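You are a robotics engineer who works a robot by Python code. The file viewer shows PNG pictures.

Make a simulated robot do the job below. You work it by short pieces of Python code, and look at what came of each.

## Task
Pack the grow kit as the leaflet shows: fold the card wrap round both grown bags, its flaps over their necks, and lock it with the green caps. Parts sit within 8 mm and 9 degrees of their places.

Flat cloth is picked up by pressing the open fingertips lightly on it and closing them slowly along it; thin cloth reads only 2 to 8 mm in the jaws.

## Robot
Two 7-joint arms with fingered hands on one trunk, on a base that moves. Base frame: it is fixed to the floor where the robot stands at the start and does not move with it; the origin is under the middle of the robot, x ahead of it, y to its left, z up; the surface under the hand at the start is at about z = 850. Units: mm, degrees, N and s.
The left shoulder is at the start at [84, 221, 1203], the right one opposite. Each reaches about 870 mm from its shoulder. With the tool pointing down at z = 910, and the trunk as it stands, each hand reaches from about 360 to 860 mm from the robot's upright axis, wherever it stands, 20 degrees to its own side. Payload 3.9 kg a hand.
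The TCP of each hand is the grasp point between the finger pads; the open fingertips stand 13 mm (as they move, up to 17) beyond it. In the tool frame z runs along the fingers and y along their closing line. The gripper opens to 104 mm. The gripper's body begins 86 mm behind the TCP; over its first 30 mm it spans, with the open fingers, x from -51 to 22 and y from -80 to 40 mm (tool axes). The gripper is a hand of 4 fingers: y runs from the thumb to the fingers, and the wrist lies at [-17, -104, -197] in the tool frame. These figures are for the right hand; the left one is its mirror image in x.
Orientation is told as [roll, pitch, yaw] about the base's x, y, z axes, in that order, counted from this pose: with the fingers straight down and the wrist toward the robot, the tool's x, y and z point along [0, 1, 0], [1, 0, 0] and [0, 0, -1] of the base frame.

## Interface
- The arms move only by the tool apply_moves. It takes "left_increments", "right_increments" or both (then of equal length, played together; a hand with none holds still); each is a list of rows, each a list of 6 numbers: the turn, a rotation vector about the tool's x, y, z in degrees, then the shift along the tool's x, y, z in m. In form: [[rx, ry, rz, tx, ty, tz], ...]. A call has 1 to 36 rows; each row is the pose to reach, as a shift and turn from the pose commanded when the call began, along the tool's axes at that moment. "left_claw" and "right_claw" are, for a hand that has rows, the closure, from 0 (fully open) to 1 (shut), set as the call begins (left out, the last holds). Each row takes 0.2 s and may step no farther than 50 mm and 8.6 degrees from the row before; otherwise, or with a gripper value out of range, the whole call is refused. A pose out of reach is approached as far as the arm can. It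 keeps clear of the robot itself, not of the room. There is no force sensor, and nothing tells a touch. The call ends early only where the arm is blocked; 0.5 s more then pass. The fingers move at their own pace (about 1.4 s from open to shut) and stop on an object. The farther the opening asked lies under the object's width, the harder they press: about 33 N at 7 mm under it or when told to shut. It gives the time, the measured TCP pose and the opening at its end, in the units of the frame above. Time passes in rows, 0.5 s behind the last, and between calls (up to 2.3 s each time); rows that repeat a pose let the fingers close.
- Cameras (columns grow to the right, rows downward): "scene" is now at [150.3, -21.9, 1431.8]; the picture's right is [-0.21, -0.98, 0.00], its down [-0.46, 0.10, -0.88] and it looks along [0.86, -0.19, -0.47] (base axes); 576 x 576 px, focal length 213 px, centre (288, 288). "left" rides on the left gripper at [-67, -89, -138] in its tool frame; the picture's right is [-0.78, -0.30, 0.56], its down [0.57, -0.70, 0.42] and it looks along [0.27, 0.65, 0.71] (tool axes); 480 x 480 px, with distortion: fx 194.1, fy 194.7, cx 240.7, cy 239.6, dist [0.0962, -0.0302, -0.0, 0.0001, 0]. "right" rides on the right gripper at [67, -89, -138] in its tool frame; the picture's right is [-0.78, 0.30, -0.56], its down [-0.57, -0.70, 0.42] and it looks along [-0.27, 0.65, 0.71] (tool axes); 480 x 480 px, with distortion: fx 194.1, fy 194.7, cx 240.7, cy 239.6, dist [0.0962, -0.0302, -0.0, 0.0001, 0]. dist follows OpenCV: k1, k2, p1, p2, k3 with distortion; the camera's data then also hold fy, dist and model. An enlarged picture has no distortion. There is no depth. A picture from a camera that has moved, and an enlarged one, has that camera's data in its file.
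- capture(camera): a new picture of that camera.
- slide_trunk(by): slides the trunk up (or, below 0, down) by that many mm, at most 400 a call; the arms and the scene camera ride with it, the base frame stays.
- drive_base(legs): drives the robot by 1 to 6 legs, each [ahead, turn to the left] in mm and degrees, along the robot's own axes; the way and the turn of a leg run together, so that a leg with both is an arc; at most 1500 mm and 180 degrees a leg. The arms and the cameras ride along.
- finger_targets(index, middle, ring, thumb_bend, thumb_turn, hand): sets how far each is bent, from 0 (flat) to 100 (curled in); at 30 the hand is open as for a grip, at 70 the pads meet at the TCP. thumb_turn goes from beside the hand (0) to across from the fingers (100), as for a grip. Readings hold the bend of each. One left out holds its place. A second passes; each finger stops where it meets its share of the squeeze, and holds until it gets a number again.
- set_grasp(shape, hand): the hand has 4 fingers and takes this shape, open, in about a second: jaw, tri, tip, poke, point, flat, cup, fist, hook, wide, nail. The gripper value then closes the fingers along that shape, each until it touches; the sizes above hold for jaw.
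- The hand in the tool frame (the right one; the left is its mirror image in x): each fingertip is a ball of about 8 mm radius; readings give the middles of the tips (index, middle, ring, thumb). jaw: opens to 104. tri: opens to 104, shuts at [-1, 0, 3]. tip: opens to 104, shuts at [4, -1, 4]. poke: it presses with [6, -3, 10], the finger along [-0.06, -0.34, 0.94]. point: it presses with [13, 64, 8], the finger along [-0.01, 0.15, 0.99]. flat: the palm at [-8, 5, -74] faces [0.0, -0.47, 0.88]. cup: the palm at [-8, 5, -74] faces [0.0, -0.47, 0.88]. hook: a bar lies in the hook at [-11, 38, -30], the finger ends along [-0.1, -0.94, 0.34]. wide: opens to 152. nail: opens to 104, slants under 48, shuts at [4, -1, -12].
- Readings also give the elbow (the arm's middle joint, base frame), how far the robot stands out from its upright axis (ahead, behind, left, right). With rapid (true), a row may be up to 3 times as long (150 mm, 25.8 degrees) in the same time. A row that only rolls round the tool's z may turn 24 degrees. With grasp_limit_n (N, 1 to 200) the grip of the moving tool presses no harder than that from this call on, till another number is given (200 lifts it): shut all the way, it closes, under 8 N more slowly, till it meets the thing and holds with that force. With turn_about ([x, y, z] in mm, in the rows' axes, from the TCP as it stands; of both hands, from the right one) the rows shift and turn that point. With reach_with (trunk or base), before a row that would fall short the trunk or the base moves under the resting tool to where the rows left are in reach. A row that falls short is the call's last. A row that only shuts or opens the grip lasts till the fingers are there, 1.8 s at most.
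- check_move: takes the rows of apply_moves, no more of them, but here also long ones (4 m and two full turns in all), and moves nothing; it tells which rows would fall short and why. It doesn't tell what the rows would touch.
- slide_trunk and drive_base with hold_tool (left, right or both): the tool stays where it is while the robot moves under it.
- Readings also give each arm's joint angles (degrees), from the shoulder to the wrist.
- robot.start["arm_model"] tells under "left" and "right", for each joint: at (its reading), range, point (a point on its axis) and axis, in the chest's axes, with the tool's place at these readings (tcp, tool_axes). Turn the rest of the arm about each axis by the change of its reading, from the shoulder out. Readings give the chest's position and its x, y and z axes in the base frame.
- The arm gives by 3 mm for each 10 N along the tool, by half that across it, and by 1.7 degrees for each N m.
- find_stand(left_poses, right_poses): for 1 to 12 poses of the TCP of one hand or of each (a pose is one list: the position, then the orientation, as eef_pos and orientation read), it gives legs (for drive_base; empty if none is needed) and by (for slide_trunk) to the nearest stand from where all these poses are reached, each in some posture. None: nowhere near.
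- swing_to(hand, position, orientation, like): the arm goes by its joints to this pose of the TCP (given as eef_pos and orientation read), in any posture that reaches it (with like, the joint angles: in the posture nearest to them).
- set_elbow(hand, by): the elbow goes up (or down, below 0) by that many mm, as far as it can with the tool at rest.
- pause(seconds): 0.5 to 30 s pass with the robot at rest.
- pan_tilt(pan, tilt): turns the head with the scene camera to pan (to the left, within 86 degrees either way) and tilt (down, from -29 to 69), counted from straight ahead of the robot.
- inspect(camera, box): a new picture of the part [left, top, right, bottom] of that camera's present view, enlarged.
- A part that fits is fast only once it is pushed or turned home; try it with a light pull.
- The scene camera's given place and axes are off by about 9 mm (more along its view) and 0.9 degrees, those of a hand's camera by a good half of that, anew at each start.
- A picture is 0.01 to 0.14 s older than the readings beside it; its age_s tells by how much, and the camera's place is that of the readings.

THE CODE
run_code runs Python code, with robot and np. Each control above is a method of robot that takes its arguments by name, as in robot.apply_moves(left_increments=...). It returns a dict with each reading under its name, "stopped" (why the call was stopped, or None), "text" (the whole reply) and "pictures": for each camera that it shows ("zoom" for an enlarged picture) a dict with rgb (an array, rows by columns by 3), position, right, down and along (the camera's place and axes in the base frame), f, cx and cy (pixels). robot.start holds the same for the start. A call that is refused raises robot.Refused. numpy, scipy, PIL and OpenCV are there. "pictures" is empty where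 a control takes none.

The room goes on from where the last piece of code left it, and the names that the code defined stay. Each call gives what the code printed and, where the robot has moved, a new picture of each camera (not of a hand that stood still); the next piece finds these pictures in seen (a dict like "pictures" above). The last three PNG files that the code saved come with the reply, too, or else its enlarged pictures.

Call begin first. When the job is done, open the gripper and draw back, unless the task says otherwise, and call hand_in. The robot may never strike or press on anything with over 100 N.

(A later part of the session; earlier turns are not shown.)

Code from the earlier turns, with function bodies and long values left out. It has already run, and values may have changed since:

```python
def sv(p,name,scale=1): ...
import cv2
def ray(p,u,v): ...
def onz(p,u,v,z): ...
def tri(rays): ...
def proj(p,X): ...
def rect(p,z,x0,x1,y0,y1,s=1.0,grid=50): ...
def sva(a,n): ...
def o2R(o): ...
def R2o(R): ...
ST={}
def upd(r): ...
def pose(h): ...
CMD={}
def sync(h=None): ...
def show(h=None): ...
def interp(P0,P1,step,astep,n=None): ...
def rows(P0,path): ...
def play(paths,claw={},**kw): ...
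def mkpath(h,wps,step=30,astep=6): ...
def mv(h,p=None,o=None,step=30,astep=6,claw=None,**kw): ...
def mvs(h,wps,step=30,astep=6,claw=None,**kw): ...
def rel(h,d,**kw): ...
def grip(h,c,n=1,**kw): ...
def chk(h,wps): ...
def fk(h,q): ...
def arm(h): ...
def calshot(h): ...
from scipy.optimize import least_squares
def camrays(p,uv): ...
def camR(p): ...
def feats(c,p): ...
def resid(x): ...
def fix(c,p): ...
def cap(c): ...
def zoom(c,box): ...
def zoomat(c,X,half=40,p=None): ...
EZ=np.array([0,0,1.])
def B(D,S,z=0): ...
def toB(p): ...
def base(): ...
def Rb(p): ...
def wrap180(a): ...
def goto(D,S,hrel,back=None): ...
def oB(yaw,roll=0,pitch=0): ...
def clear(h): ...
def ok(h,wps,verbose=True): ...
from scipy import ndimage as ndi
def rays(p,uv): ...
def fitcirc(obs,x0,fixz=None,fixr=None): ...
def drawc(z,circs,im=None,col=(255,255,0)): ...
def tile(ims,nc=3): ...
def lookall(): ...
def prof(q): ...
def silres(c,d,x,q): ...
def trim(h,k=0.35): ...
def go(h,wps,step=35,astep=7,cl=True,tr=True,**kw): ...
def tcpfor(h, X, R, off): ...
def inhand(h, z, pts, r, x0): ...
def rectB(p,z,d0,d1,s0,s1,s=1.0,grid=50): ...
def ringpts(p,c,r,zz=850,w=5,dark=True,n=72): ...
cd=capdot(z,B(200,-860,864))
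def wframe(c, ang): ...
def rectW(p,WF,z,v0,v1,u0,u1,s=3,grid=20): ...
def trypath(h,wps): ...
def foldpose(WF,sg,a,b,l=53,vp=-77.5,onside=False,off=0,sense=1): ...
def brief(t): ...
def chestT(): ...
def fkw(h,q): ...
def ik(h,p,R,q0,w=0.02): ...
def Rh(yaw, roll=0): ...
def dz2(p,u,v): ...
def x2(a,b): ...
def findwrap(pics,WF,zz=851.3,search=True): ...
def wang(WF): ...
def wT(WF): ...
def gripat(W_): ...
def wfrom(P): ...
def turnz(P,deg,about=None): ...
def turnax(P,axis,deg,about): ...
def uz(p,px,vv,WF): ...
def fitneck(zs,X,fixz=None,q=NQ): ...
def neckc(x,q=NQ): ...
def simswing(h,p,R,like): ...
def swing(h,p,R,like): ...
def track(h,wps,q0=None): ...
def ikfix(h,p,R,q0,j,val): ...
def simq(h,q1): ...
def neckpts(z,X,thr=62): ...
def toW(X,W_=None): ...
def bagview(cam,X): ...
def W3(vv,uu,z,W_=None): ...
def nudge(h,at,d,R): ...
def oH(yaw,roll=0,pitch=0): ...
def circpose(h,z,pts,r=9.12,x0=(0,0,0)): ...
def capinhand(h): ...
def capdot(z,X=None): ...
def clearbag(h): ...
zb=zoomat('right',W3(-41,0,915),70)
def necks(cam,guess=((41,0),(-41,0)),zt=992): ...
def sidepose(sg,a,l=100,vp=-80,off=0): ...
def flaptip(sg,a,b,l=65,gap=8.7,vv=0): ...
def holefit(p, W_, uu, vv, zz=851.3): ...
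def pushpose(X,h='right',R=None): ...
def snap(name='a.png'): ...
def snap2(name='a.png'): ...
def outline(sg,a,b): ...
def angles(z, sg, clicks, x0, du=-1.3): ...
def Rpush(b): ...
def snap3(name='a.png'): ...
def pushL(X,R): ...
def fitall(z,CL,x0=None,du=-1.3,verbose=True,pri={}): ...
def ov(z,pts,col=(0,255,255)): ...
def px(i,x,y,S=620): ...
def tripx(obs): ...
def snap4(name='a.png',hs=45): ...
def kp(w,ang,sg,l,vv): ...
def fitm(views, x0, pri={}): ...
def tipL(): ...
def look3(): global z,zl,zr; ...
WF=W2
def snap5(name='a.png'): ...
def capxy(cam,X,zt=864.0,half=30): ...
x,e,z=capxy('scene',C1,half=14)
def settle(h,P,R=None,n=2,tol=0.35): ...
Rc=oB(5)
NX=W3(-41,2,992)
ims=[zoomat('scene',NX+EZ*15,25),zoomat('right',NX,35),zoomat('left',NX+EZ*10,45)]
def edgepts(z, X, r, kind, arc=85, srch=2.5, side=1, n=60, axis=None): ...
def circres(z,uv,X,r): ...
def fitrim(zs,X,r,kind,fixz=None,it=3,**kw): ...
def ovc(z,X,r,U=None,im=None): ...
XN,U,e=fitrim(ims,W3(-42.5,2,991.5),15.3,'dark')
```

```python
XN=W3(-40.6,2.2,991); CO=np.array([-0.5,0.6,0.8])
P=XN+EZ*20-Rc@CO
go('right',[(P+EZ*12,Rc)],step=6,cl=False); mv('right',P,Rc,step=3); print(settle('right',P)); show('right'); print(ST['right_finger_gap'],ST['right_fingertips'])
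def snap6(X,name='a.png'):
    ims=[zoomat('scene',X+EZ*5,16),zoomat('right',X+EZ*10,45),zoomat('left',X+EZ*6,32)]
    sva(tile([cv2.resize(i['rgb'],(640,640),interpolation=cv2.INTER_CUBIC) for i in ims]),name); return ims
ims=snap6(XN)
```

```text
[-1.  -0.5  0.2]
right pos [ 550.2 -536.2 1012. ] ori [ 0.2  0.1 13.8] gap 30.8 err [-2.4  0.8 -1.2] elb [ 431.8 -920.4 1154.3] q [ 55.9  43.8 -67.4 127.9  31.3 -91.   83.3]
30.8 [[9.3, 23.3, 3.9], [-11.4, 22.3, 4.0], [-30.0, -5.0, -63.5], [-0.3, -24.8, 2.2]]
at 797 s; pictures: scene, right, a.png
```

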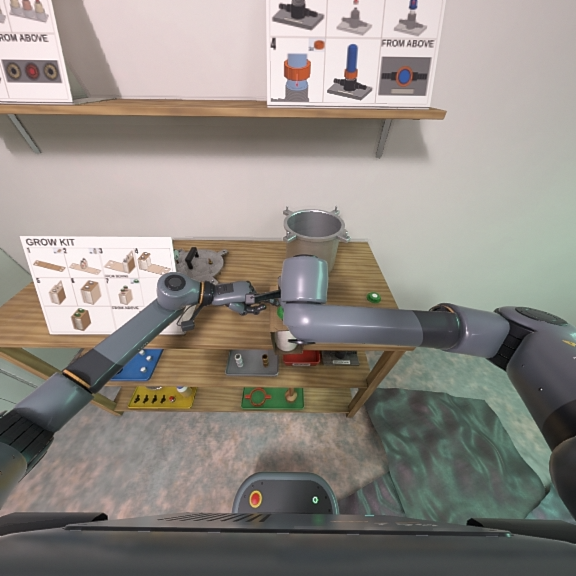

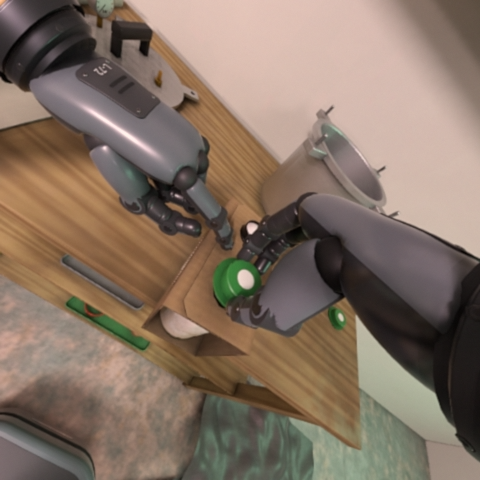

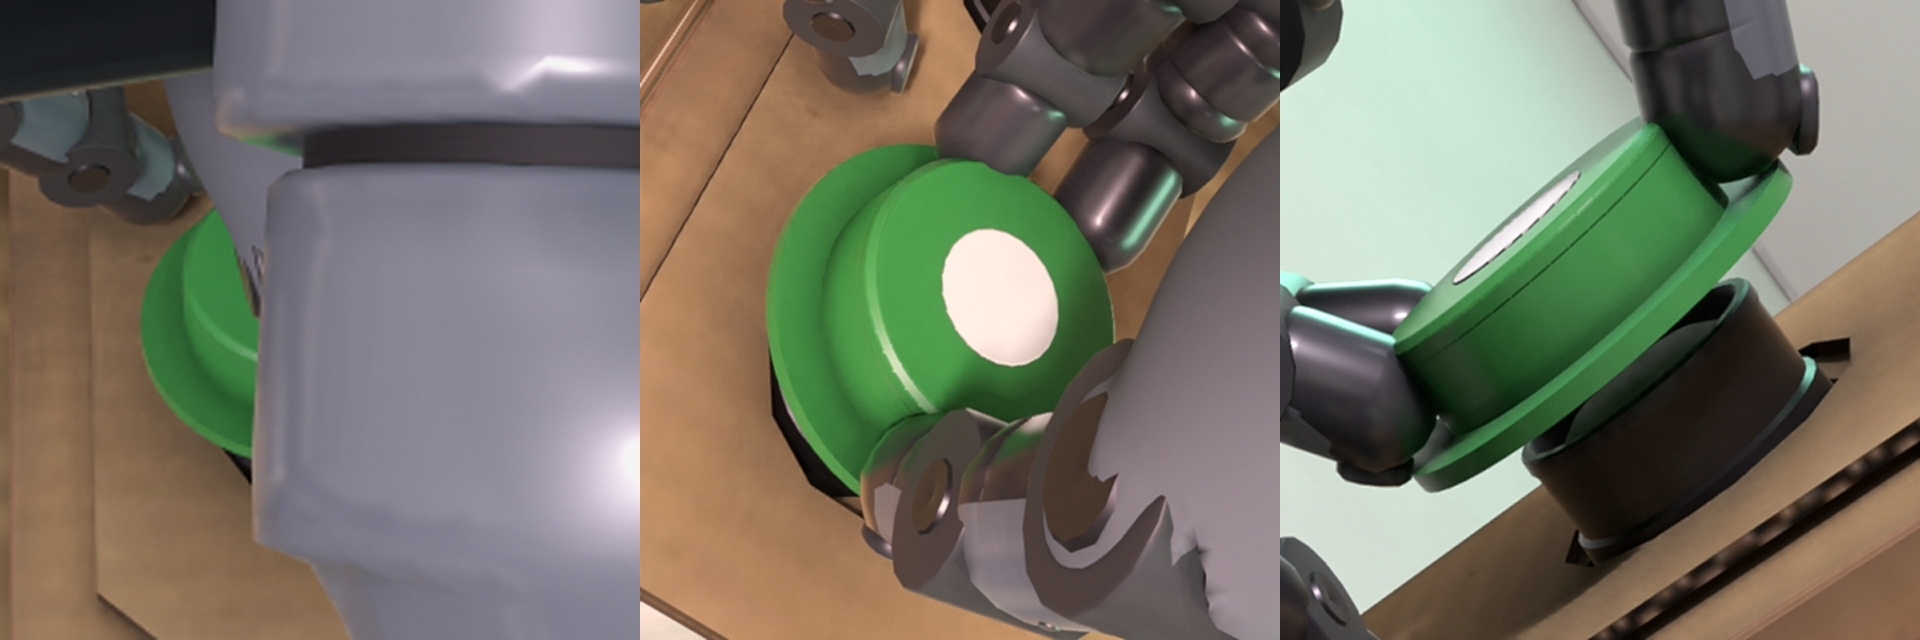

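```python
def capfit(ims,XN,ztop):
    out=[]; zs,zr_,zl_=ims
    # left camera: depth (u) fixed, fit v and z of neck rim and of brim's lower edge
    res={}
    for nm,X0,r,kind,kw in (('neck',XN,15.3,'dark',dict(arc=110,side=1,n=120)),('brim',np.r_[XN[:2],ztop-14],26,'green',dict(arc=88,side=-1))):
        X=X0.copy()
        for i in range(3):
            U=edgepts(zl_,X,r,kind,srch=3 if i==0 else 1.5,**kw)
            if len(U)<5: break
            s=least_squares(lambda x: circres(zl_,U,X0+x[0]*WF[2]+x[1]*EZ,r),[0,0],loss='cauchy',f_scale=0.2,x_scale=1,diff_step=None); X=X0+s.x[0]*WF[2]+s.x[1]*EZ
        res[nm]=(X,U); print('left',nm,toW(X),X[2].round(2),len(U),np.median(np.abs(s.fun)).round(3))
    il=ovc(zl_,res['neck'][0],15.3,res['neck'][1]); il=ovc(zl_,res['brim'][0],26,res['brim'][1],il)
    return res,il
res,il=capfit(ims,XN,1011)
zb=res['brim'][0][2]
Xs,Us,e=fitrim([ims[0]],np.r_[XN[:2],zb+1.5],26,'green',fixz=zb+1.5,arc=170,n=120); print('scene brim',toW(Xs),e,len(Us[0]))
Xr,Ur,e=fitrim([ims[1]],np.r_[XN[:2],zb+0.5],26,'green',fixz=zb+0.5,arc=100,side=-1,n=120); print('right brim',toW(Xr),e,len(Ur[0]))
cd=capdot(ims[1],pose('right')[0]); x,e=fitcirc([(ims[1],cd)],[*XN[:2],zb+14,9.05],fixz=zb+14); print('right dot',toW(x),x[3]); print(circpose('right',ims[1],cd))
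sva(tile([cv2.resize(i,(640,640),interpolation=cv2.INTER_CUBIC) for i in (ovc(ims[0],Xs,26,Us[0]),ovc(ims[1],Xr,26,Ur[0]),il)]),'a.png')
```

```text
Traceback (most recent call last):
  File "code162", line 14, in <module>
    res,il=capfit(ims,XN,1011)
           ~~~~~~^^^^^^^^^^^^^
  File "code162", line 11, in capfit
    res[nm]=(X,U); print('left',nm,toW(X),X[2].round(2),len(U),np.median(np.abs(s.fun)).round(3))
                                                                                ^
UnboundLocalError: cannot access local variable 's' where it is not associated with a value
at 797 s; pictures: none, as the robot has not moved
```

```python
zl_=ims[2]; o=np.array(zl_['position']); X=W3(-40.3,7.7,991.5); d=X-o; XNl=X+d*((2.2-7.7)/(d@WF[1])); print('neck by left cam',toW(XNl),XNl[2],'cam',toW(o),o[2])
def brimL(zl_,X0):
    X=X0.copy()
    for i in range(3):
        U=edgepts(zl_,X,26,'green',srch=3 if i==0 else 1.5,arc=88,side=-1)
        s=least_squares(lambda x: circres(zl_,U,X0+(x[0]-100)*WF[2]+(x[1]-100)*EZ,26),[100,100],loss='cauchy',f_scale=0.2,diff_step=1e-4); X=X0+(s.x[0]-100)*WF[2]+(s.x[1]-100)*EZ
    print('left brim',toW(X),X[2].round(2),len(U),np.median(np.abs(s.fun)).round(3)); return X,U
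Xl,Ul=brimL(zl_,np.r_[XN[:2],997]); zb=Xl[2]
il=ovc(zl_,XNl,15.3); il=ovc(zl_,Xl,26,Ul,il)
Xs,Us,e=fitrim([ims[0]],np.r_[XN[:2],zb+1.5],26,'green',fixz=zb+1.5,arc=170,n=120); print('scene brim',toW(Xs),e,len(Us[0]))
Xr,Ur,e=fitrim([ims[1]],np.r_[XN[:2],zb+0.5],26,'green',fixz=zb+0.5,arc=100,side=-1,n=120); print('right brim',toW(Xr),e,len(Ur[0]))
cd=capdot(ims[1],pose('right')[0]); x,e=fitcirc([(ims[1],cd)],[*XN[:2],zb+14,9.05],fixz=zb+14); print('right dot',toW(x),x[3]); print(circpose('right',ims[1],cd))
sva(tile([cv2.resize(i,(640,640),interpolation=cv2.INTER_CUBIC) for i in (ovc(ims[0],Xs,26,Us[0]),ovc(ims[1],Xr,26,Ur[0]),il)]),'a.png')
```

```text
neck by left cam [-38.9   2.2] 990.4550625896709 cam [-94.9 219.5] 1031.748054510245
left brim [-38.5   2.2] 995.68 39 0.224
scene brim [-41.5   3.4] 0.167 44
right brim [-40.4   3.4] 0.09 80
right dot [-39.2   2.6] 9.156955647029848
(array([0.7, 2.3, 1.2]), array([-1. , -1.1]), 0.022)
at 797 s; pictures: a.png
```

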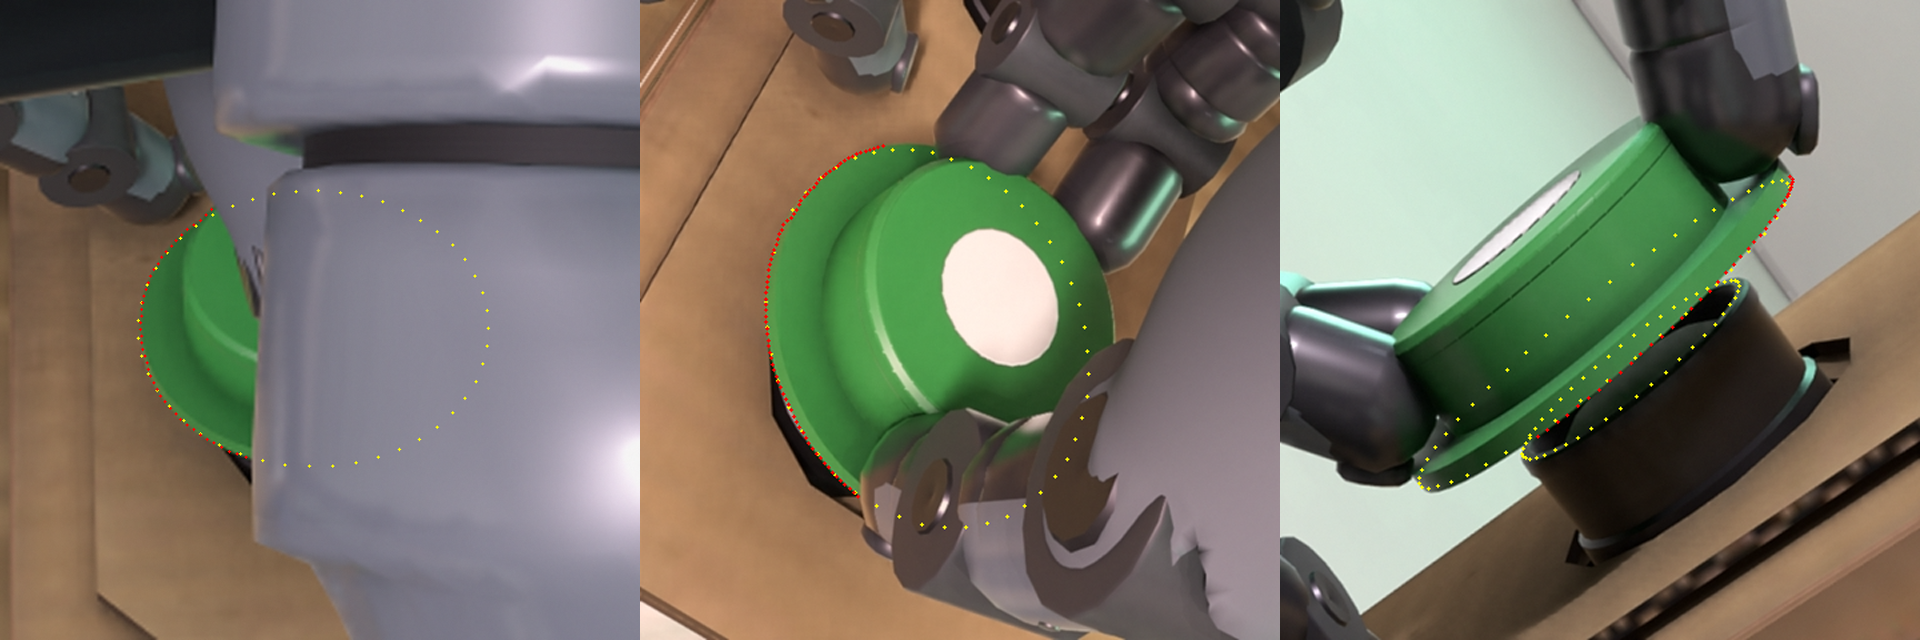

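```python
P0=pose('right')[0].copy(); print(toW(P0),P0[2],toW(CMD['right'][0]),CMD['right'][0][2])
rel('right',-0.45*WF[2]-0.95*WF[1]-EZ*1.5,step=1); rel('right',-EZ*2.5,step=1); P1=pose('right')[0]; print(toW(P1),P1[2])
ims=snap6(XN)
def capcheck(ims,zb0):
    Xl,Ul=brimL(ims[2],np.r_[XN[:2],zb0]); zb=Xl[2]
    try:
        Xs,Us,e=fitrim([ims[0]],np.r_[XN[:2],zb+1.5],26,'green',fixz=zb+1.5,arc=170,n=120); print('scene brim',toW(Xs),e,len(Us[0]))
    except Exception as ex: print('scene: none')
    cd=capdot(ims[1],pose('right')[0])
    if cd is not None:
        x,e=fitcirc([(ims[1],cd)],[*XN[:2],zb+14,9.05],fixz=zb+14); print('right dot',toW(x),x[3].round(2),circpose('right',ims[1],cd))
    return zb
zb=capcheck(ims,992)
```

```text
[-42.3   2.4] 1012.0 [-40.1   1.1] 1013.2399999999999
[-40.8   1.9] 1008.2
left brim [-38.3   2.2] 992.04 40 0.193
scene brim [-41.4   2.3] 0.165 45
right dot [-40.    2.2] 9.14 (array([0.7, 0.4, 1.4]), array([-1.1, -1. ]), 0.019)
at 799 s; pictures: scene, right, left, a.png
```

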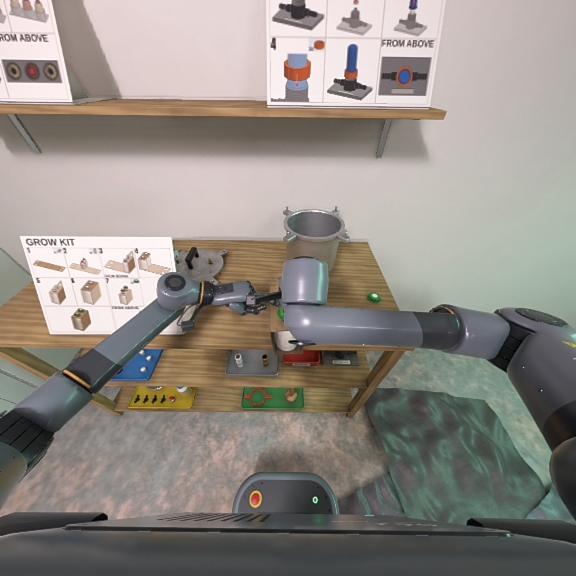

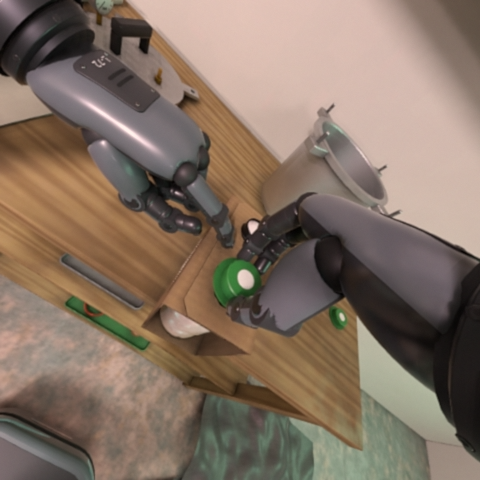

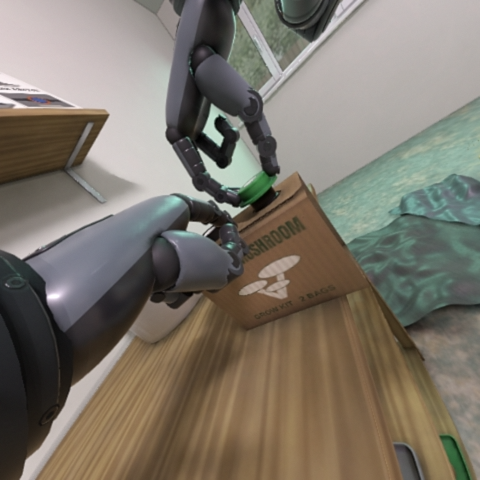

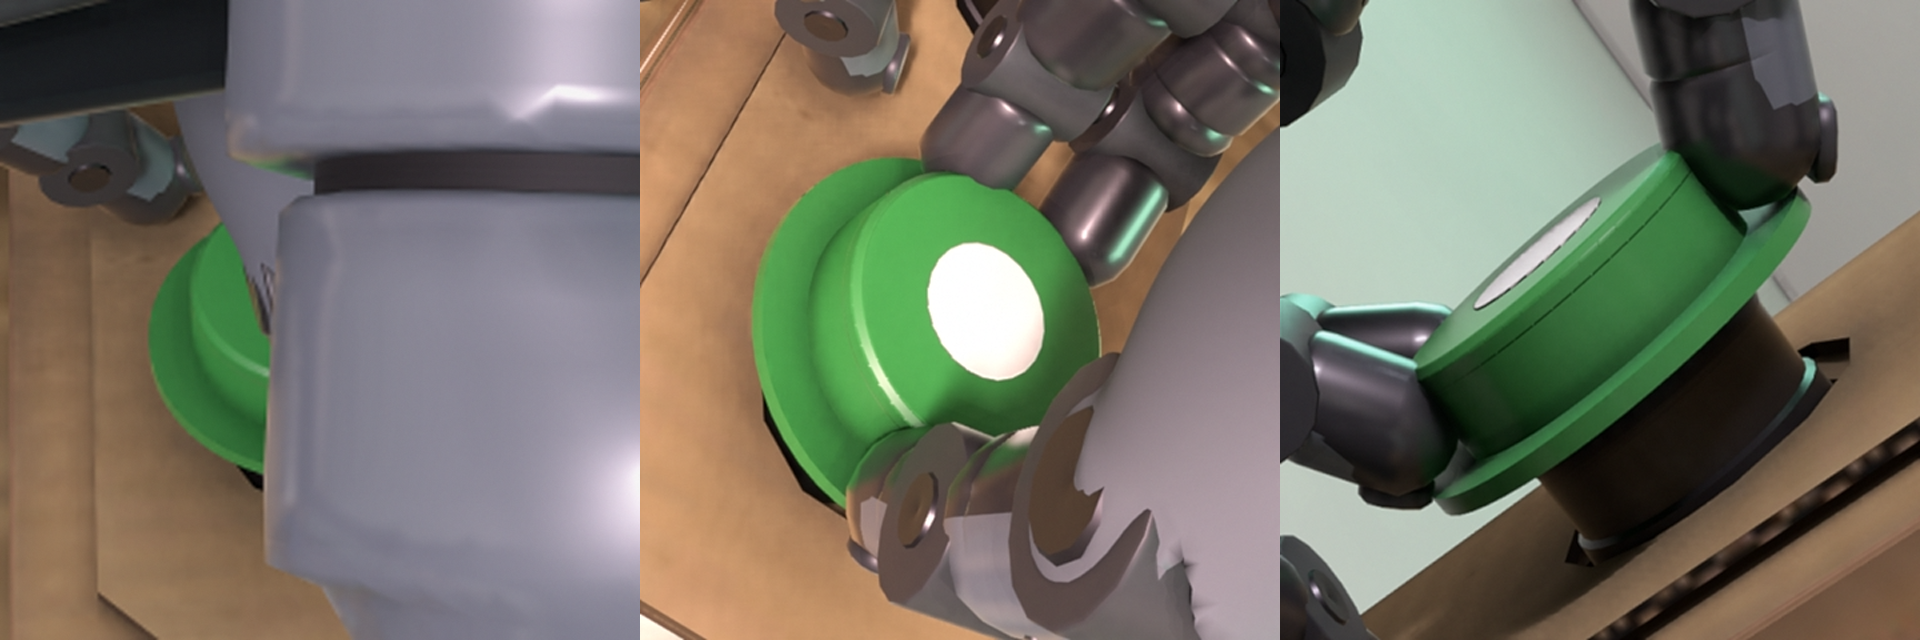

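```python
rel('right',-0.9*WF[2]-EZ*0.7,step=1); rel('right',-EZ*4.3,step=0.8); P1=pose('right')[0]; print(toW(P1),P1[2],CMD['right'][0][2],ST['right_finger_gap'])
ims=snap6(XN); zb=capcheck(ims,987.5)
```

```text
[-41.8   2.1] 1002.6 1004.2399999999999 30.8
left brim [-38.4   2.2] 987.09 49 0.115
scene brim [-41.8   2.7] 0.159 45
right dot [-40.4   0.8] 9.24 (array([-0.1, -0.1, -0.8]), array([-1.1, -1.1]), 0.023)
at 802 s; pictures: scene, right, a.png
```

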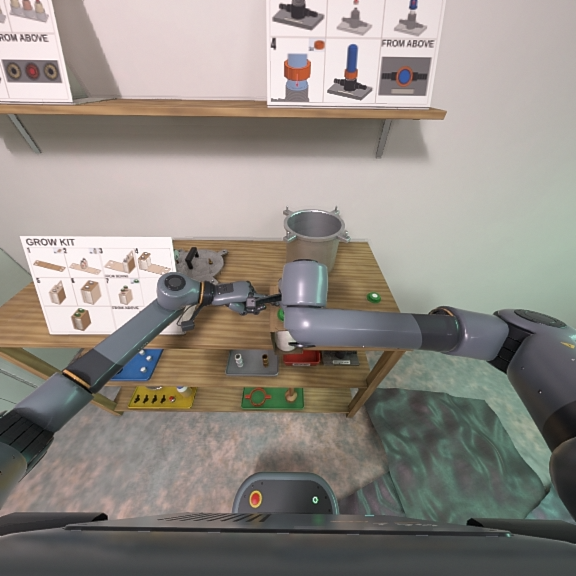

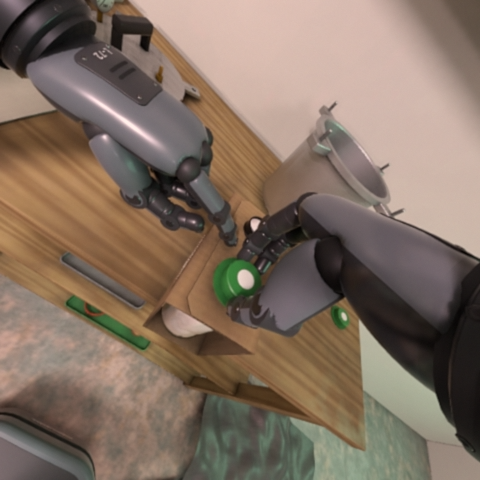

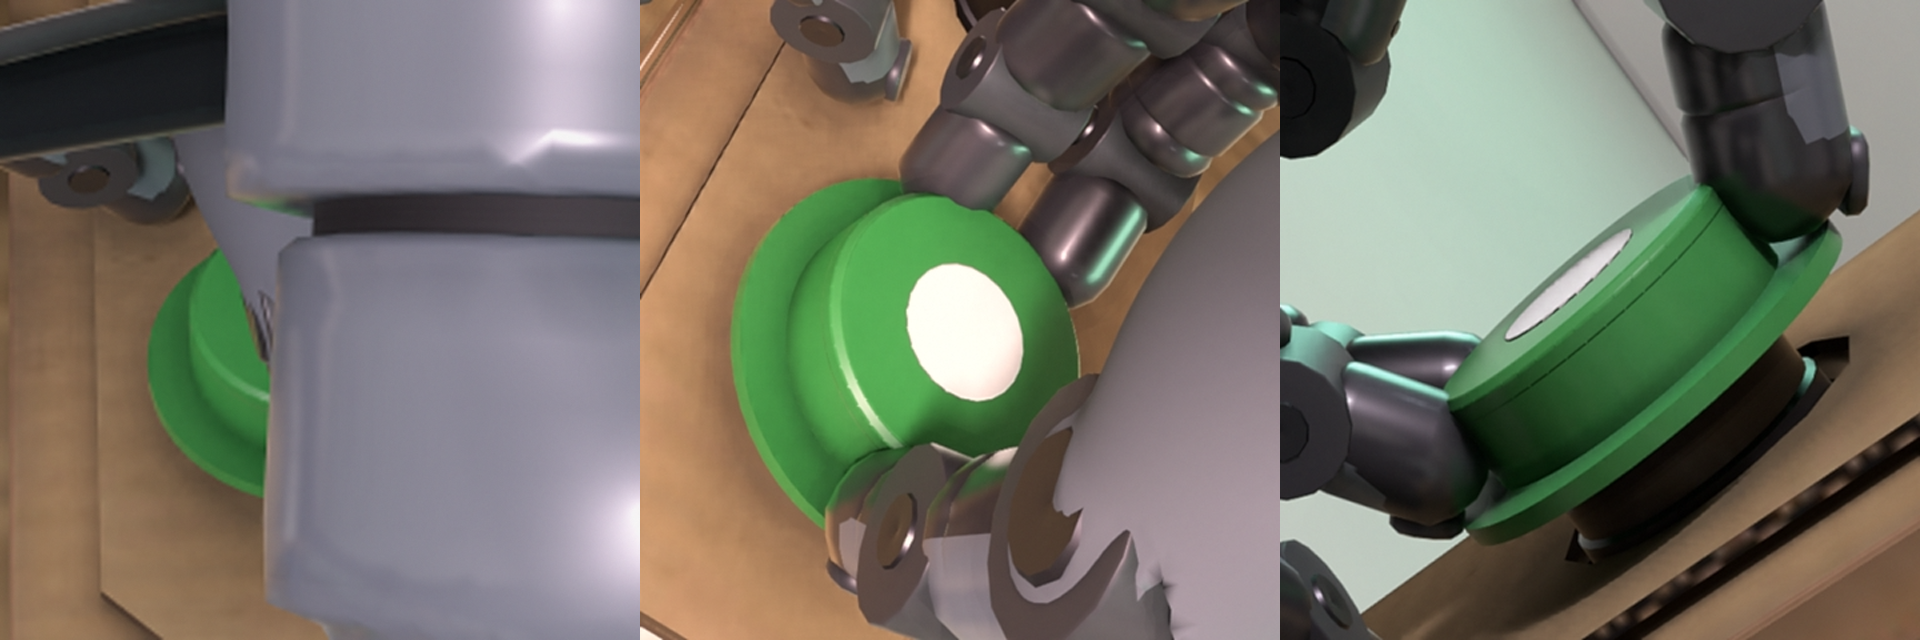

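```python
def stepdown(d,zb):
    rel('right',-EZ*d,step=0.8); P1=pose('right')[0]
    zl_=zoomat('left',XN,32); Xl,Ul=brimL(zl_,np.r_[XN[:2],zb-d*0.7]); print('  tcp',toW(P1),P1[2],'cmd',CMD['right'][0][2].round(2),'gap',ST['right_finger_gap'],'cmd-brim',(CMD['right'][0][2]-Xl[2]).round(2)); return Xl[2]
rel('right',-0.4*WF[2],step=1)
for d in (3,2,2):
    zb=stepdown(d,zb)
ims=snap6(XN)
```

```text
left brim [-39.3   2.2] 983.97 44 0.167
  tcp [-41.4   2. ] 1001.2 cmd 1001.24 gap 30.8 cmd-brim 17.27
left brim [-39.8   2.2] 982.84 44 0.22
  tcp [-41.7   0.6] 1000.4 cmd 999.24 gap 30.8 cmd-brim 16.4
left brim [-39.7   2.2] 979.76 36 0.152
  tcp [-41.7   2.1] 997.3 cmd 997.24 gap 30.1 cmd-brim 17.48
at 806 s; pictures: scene, right, left, a.png
```

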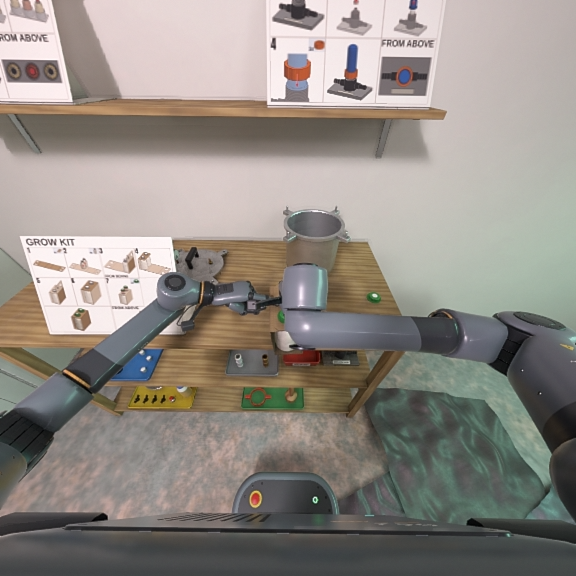

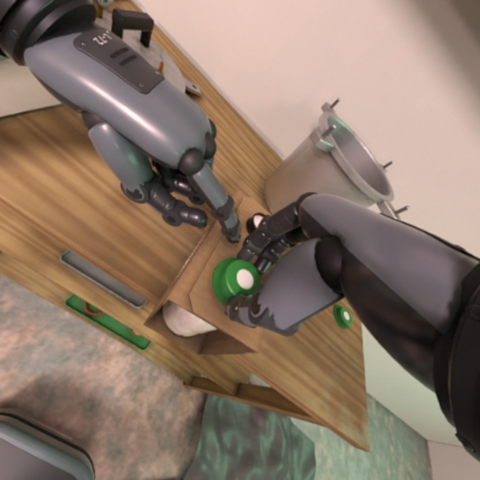

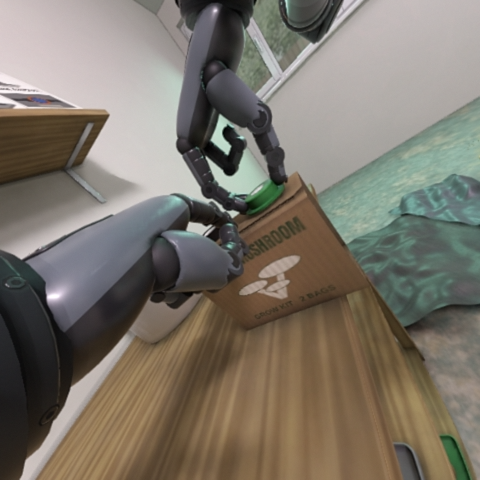

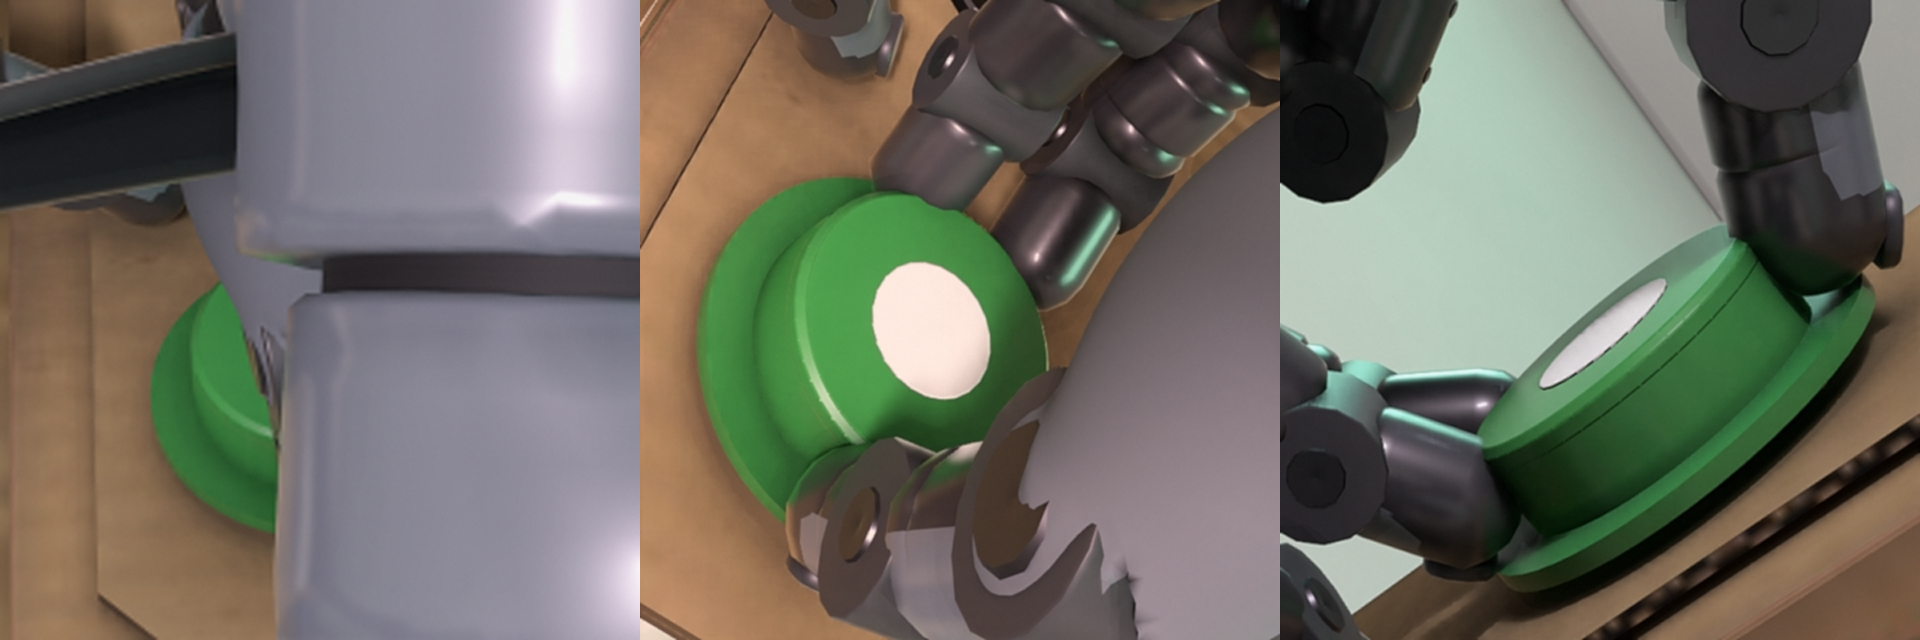

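```python
for d in (1.5,1.5,1.5):
    zb=stepdown(d,zb)
ims=snap6(XN)
```

```text
left brim [-39.7   2.2] 978.9 37 0.123
  tcp [-41.4   3.1] 995.3 cmd 995.74 gap 29.4 cmd-brim 16.84
left brim [-39.8   2.2] 978.97 37 0.088
  tcp [-41.4   3.2] 995.1 cmd 994.24 gap 29.4 cmd-brim 15.27
left brim [-41.5   2.2] 978.98 37 0.023
  tcp [-42.3   1.7] 995.2 cmd 992.74 gap 29.8 cmd-brim 13.76
at 808 s; pictures: scene, left, a.png
```

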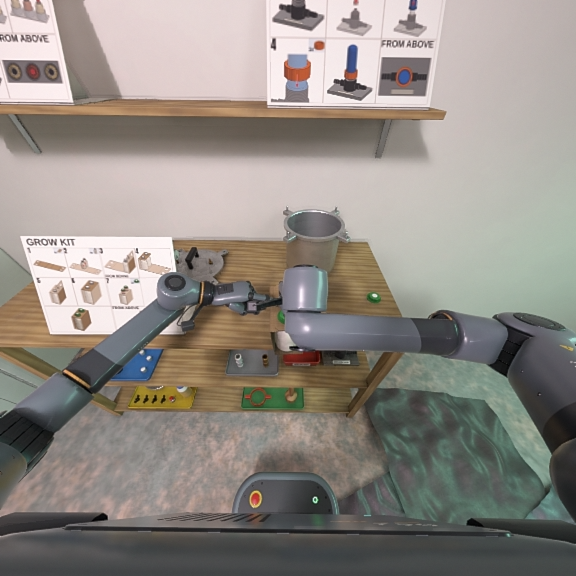

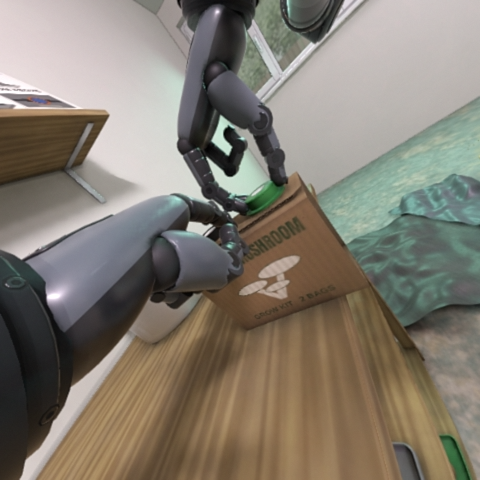

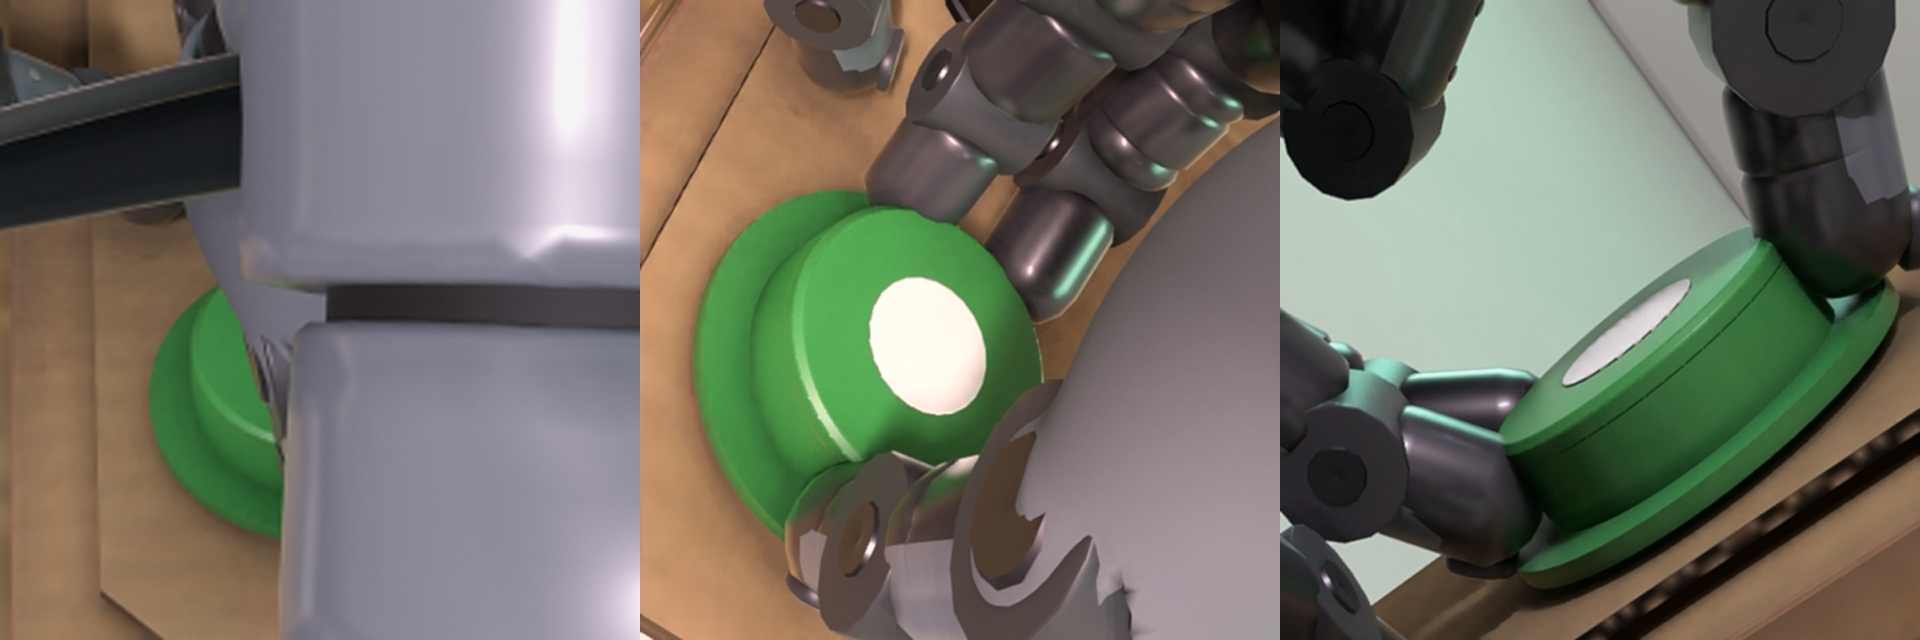

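```python
def bagviews():
    return [zoomat('right',W3(-72,5,935),32),zoomat('left',XN-EZ*6,32),zoomat('scene',W3(-76,0,860),20)]
A=bagviews()
zb=stepdown(-3.5,zb+3.5*-0.7); Bv=bagviews()
zb=stepdown(-4,zb); Cv=bagviews()
sva(tile([cv2.resize(i['rgb'],(560,560),interpolation=cv2.INTER_CUBIC) for i in A+Bv+Cv]),'a.png')
```

```text
left brim [-41.8   2.2] 979.18 38 0.021
  tcp [-42.4   1.8] 995.5 cmd 996.24 gap 30.1 cmd-brim 17.06
left brim [-41.8   2.2] 982.16 45 0.076
  tcp [-42.3   0.9] 997.7 cmd 1000.24 gap 31.1 cmd-brim 18.08
at 811 s; pictures: scene, a.png
```

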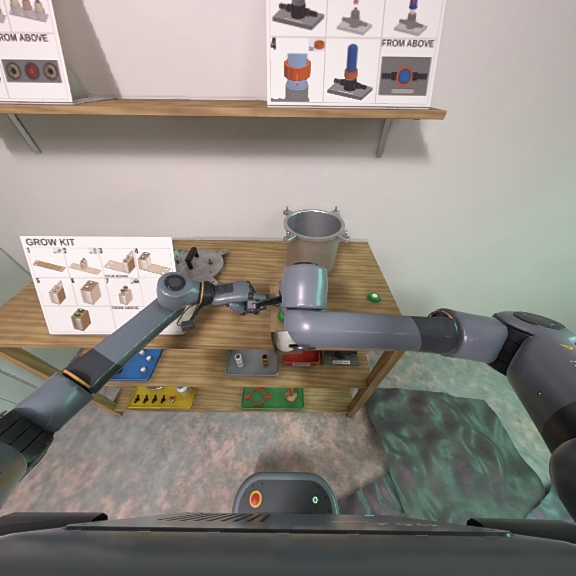

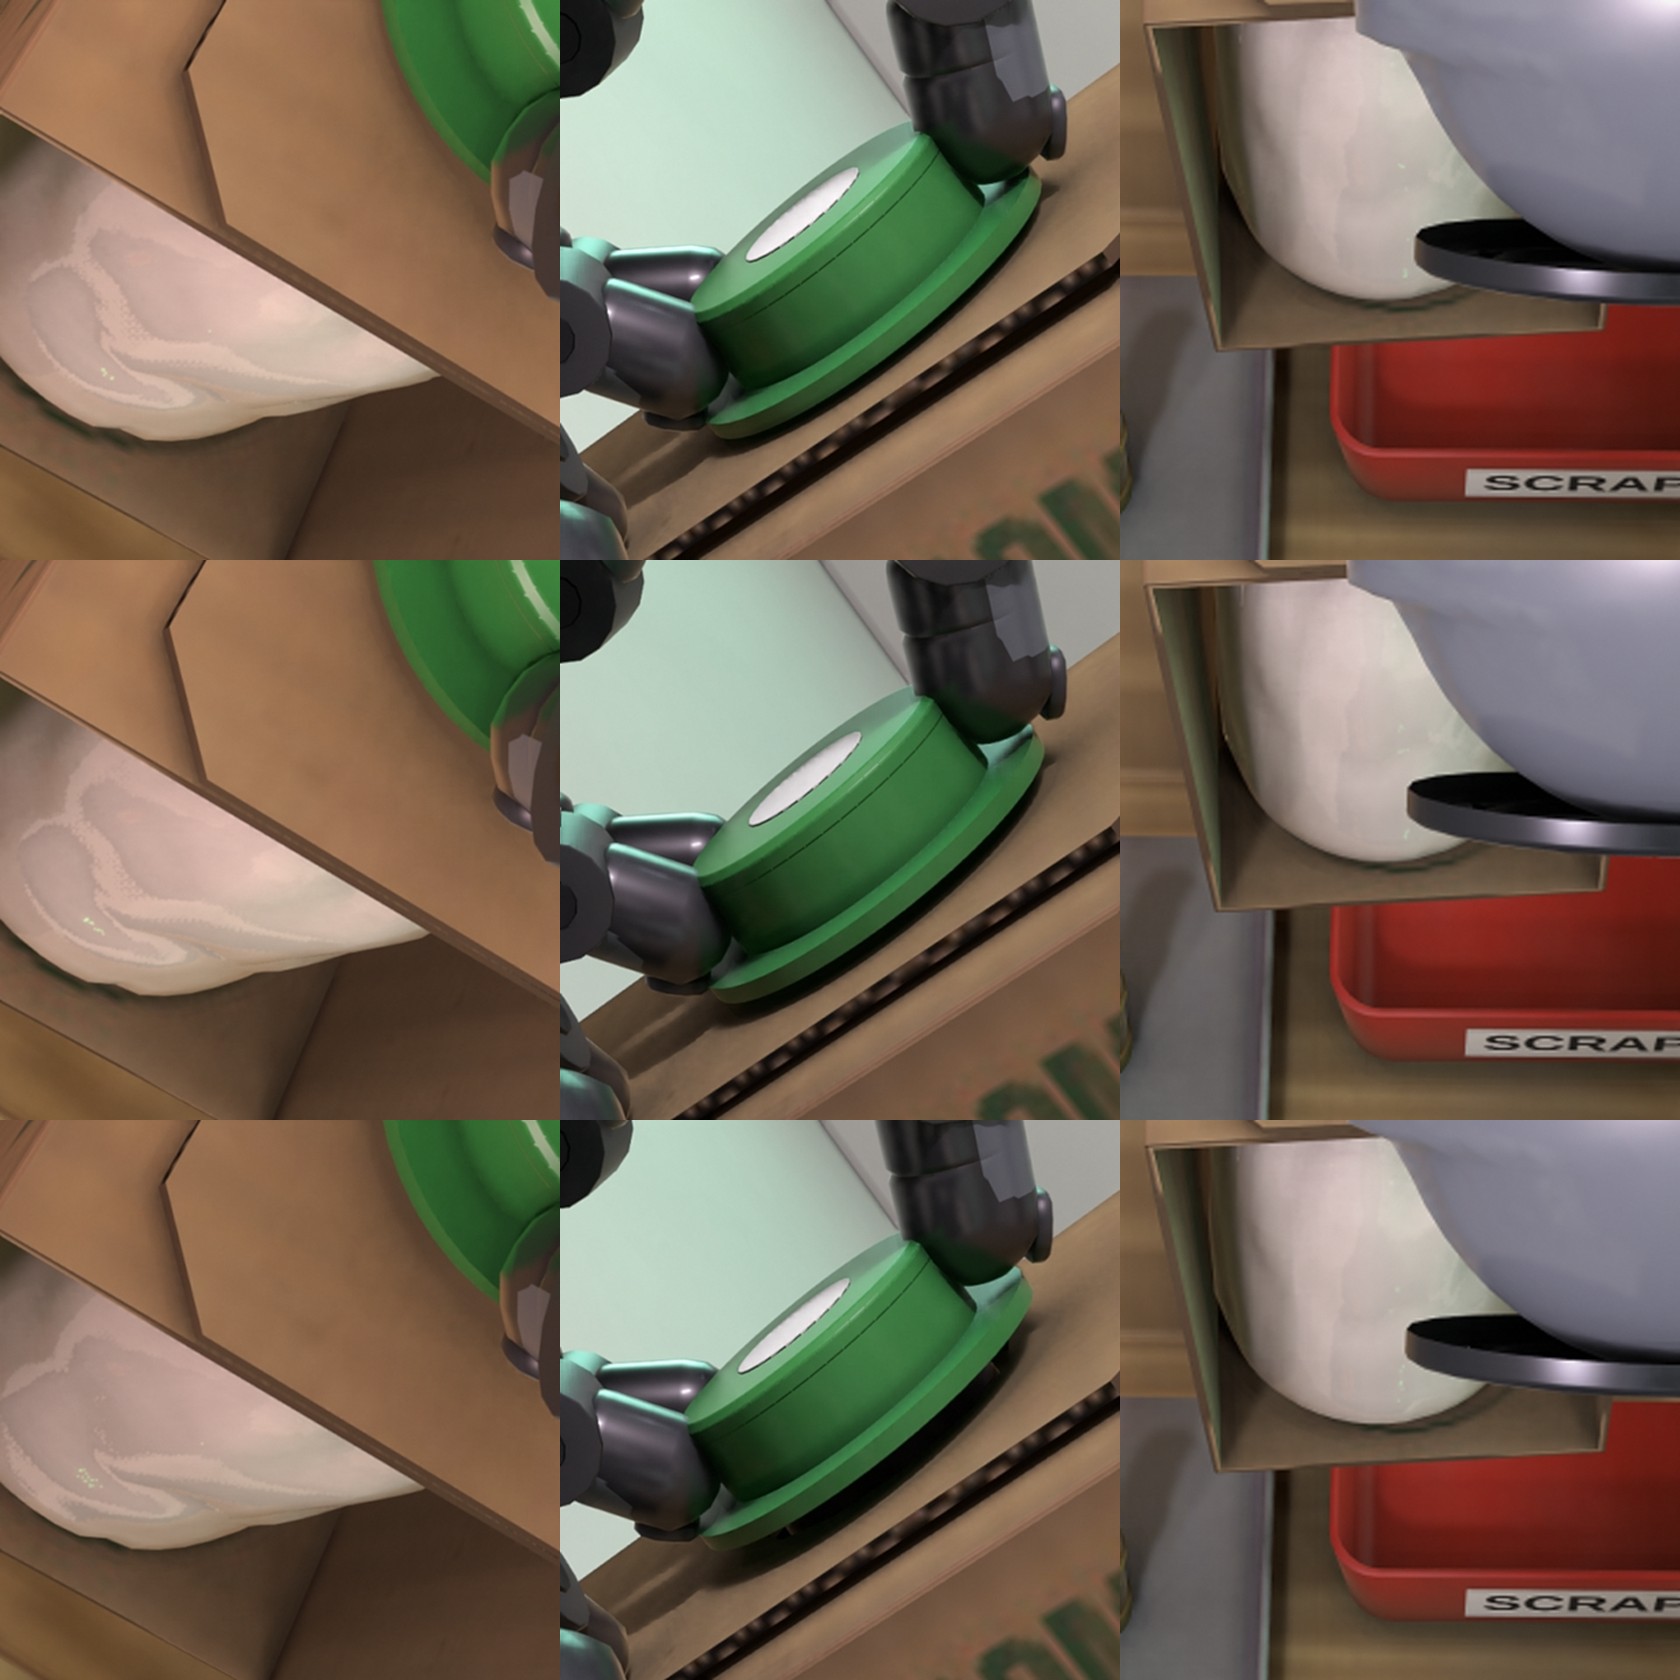

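```python
rel('right',3.2*WF[2]-1.0*WF[1],step=0.7); zb=stepdown(0.3,zb); Dv=bagviews()
sva(tile([cv2.resize(i['rgb'],(560,560),interpolation=cv2.INTER_CUBIC) for i in A+Dv]),'a.png')
```

```text
left brim [-39.2   2.2] 982.36 47 0.12
  tcp [-39.   0.] 998.1 cmd 999.94 gap 31.1 cmd-brim 17.58
at 814 s; pictures: scene, a.png
```

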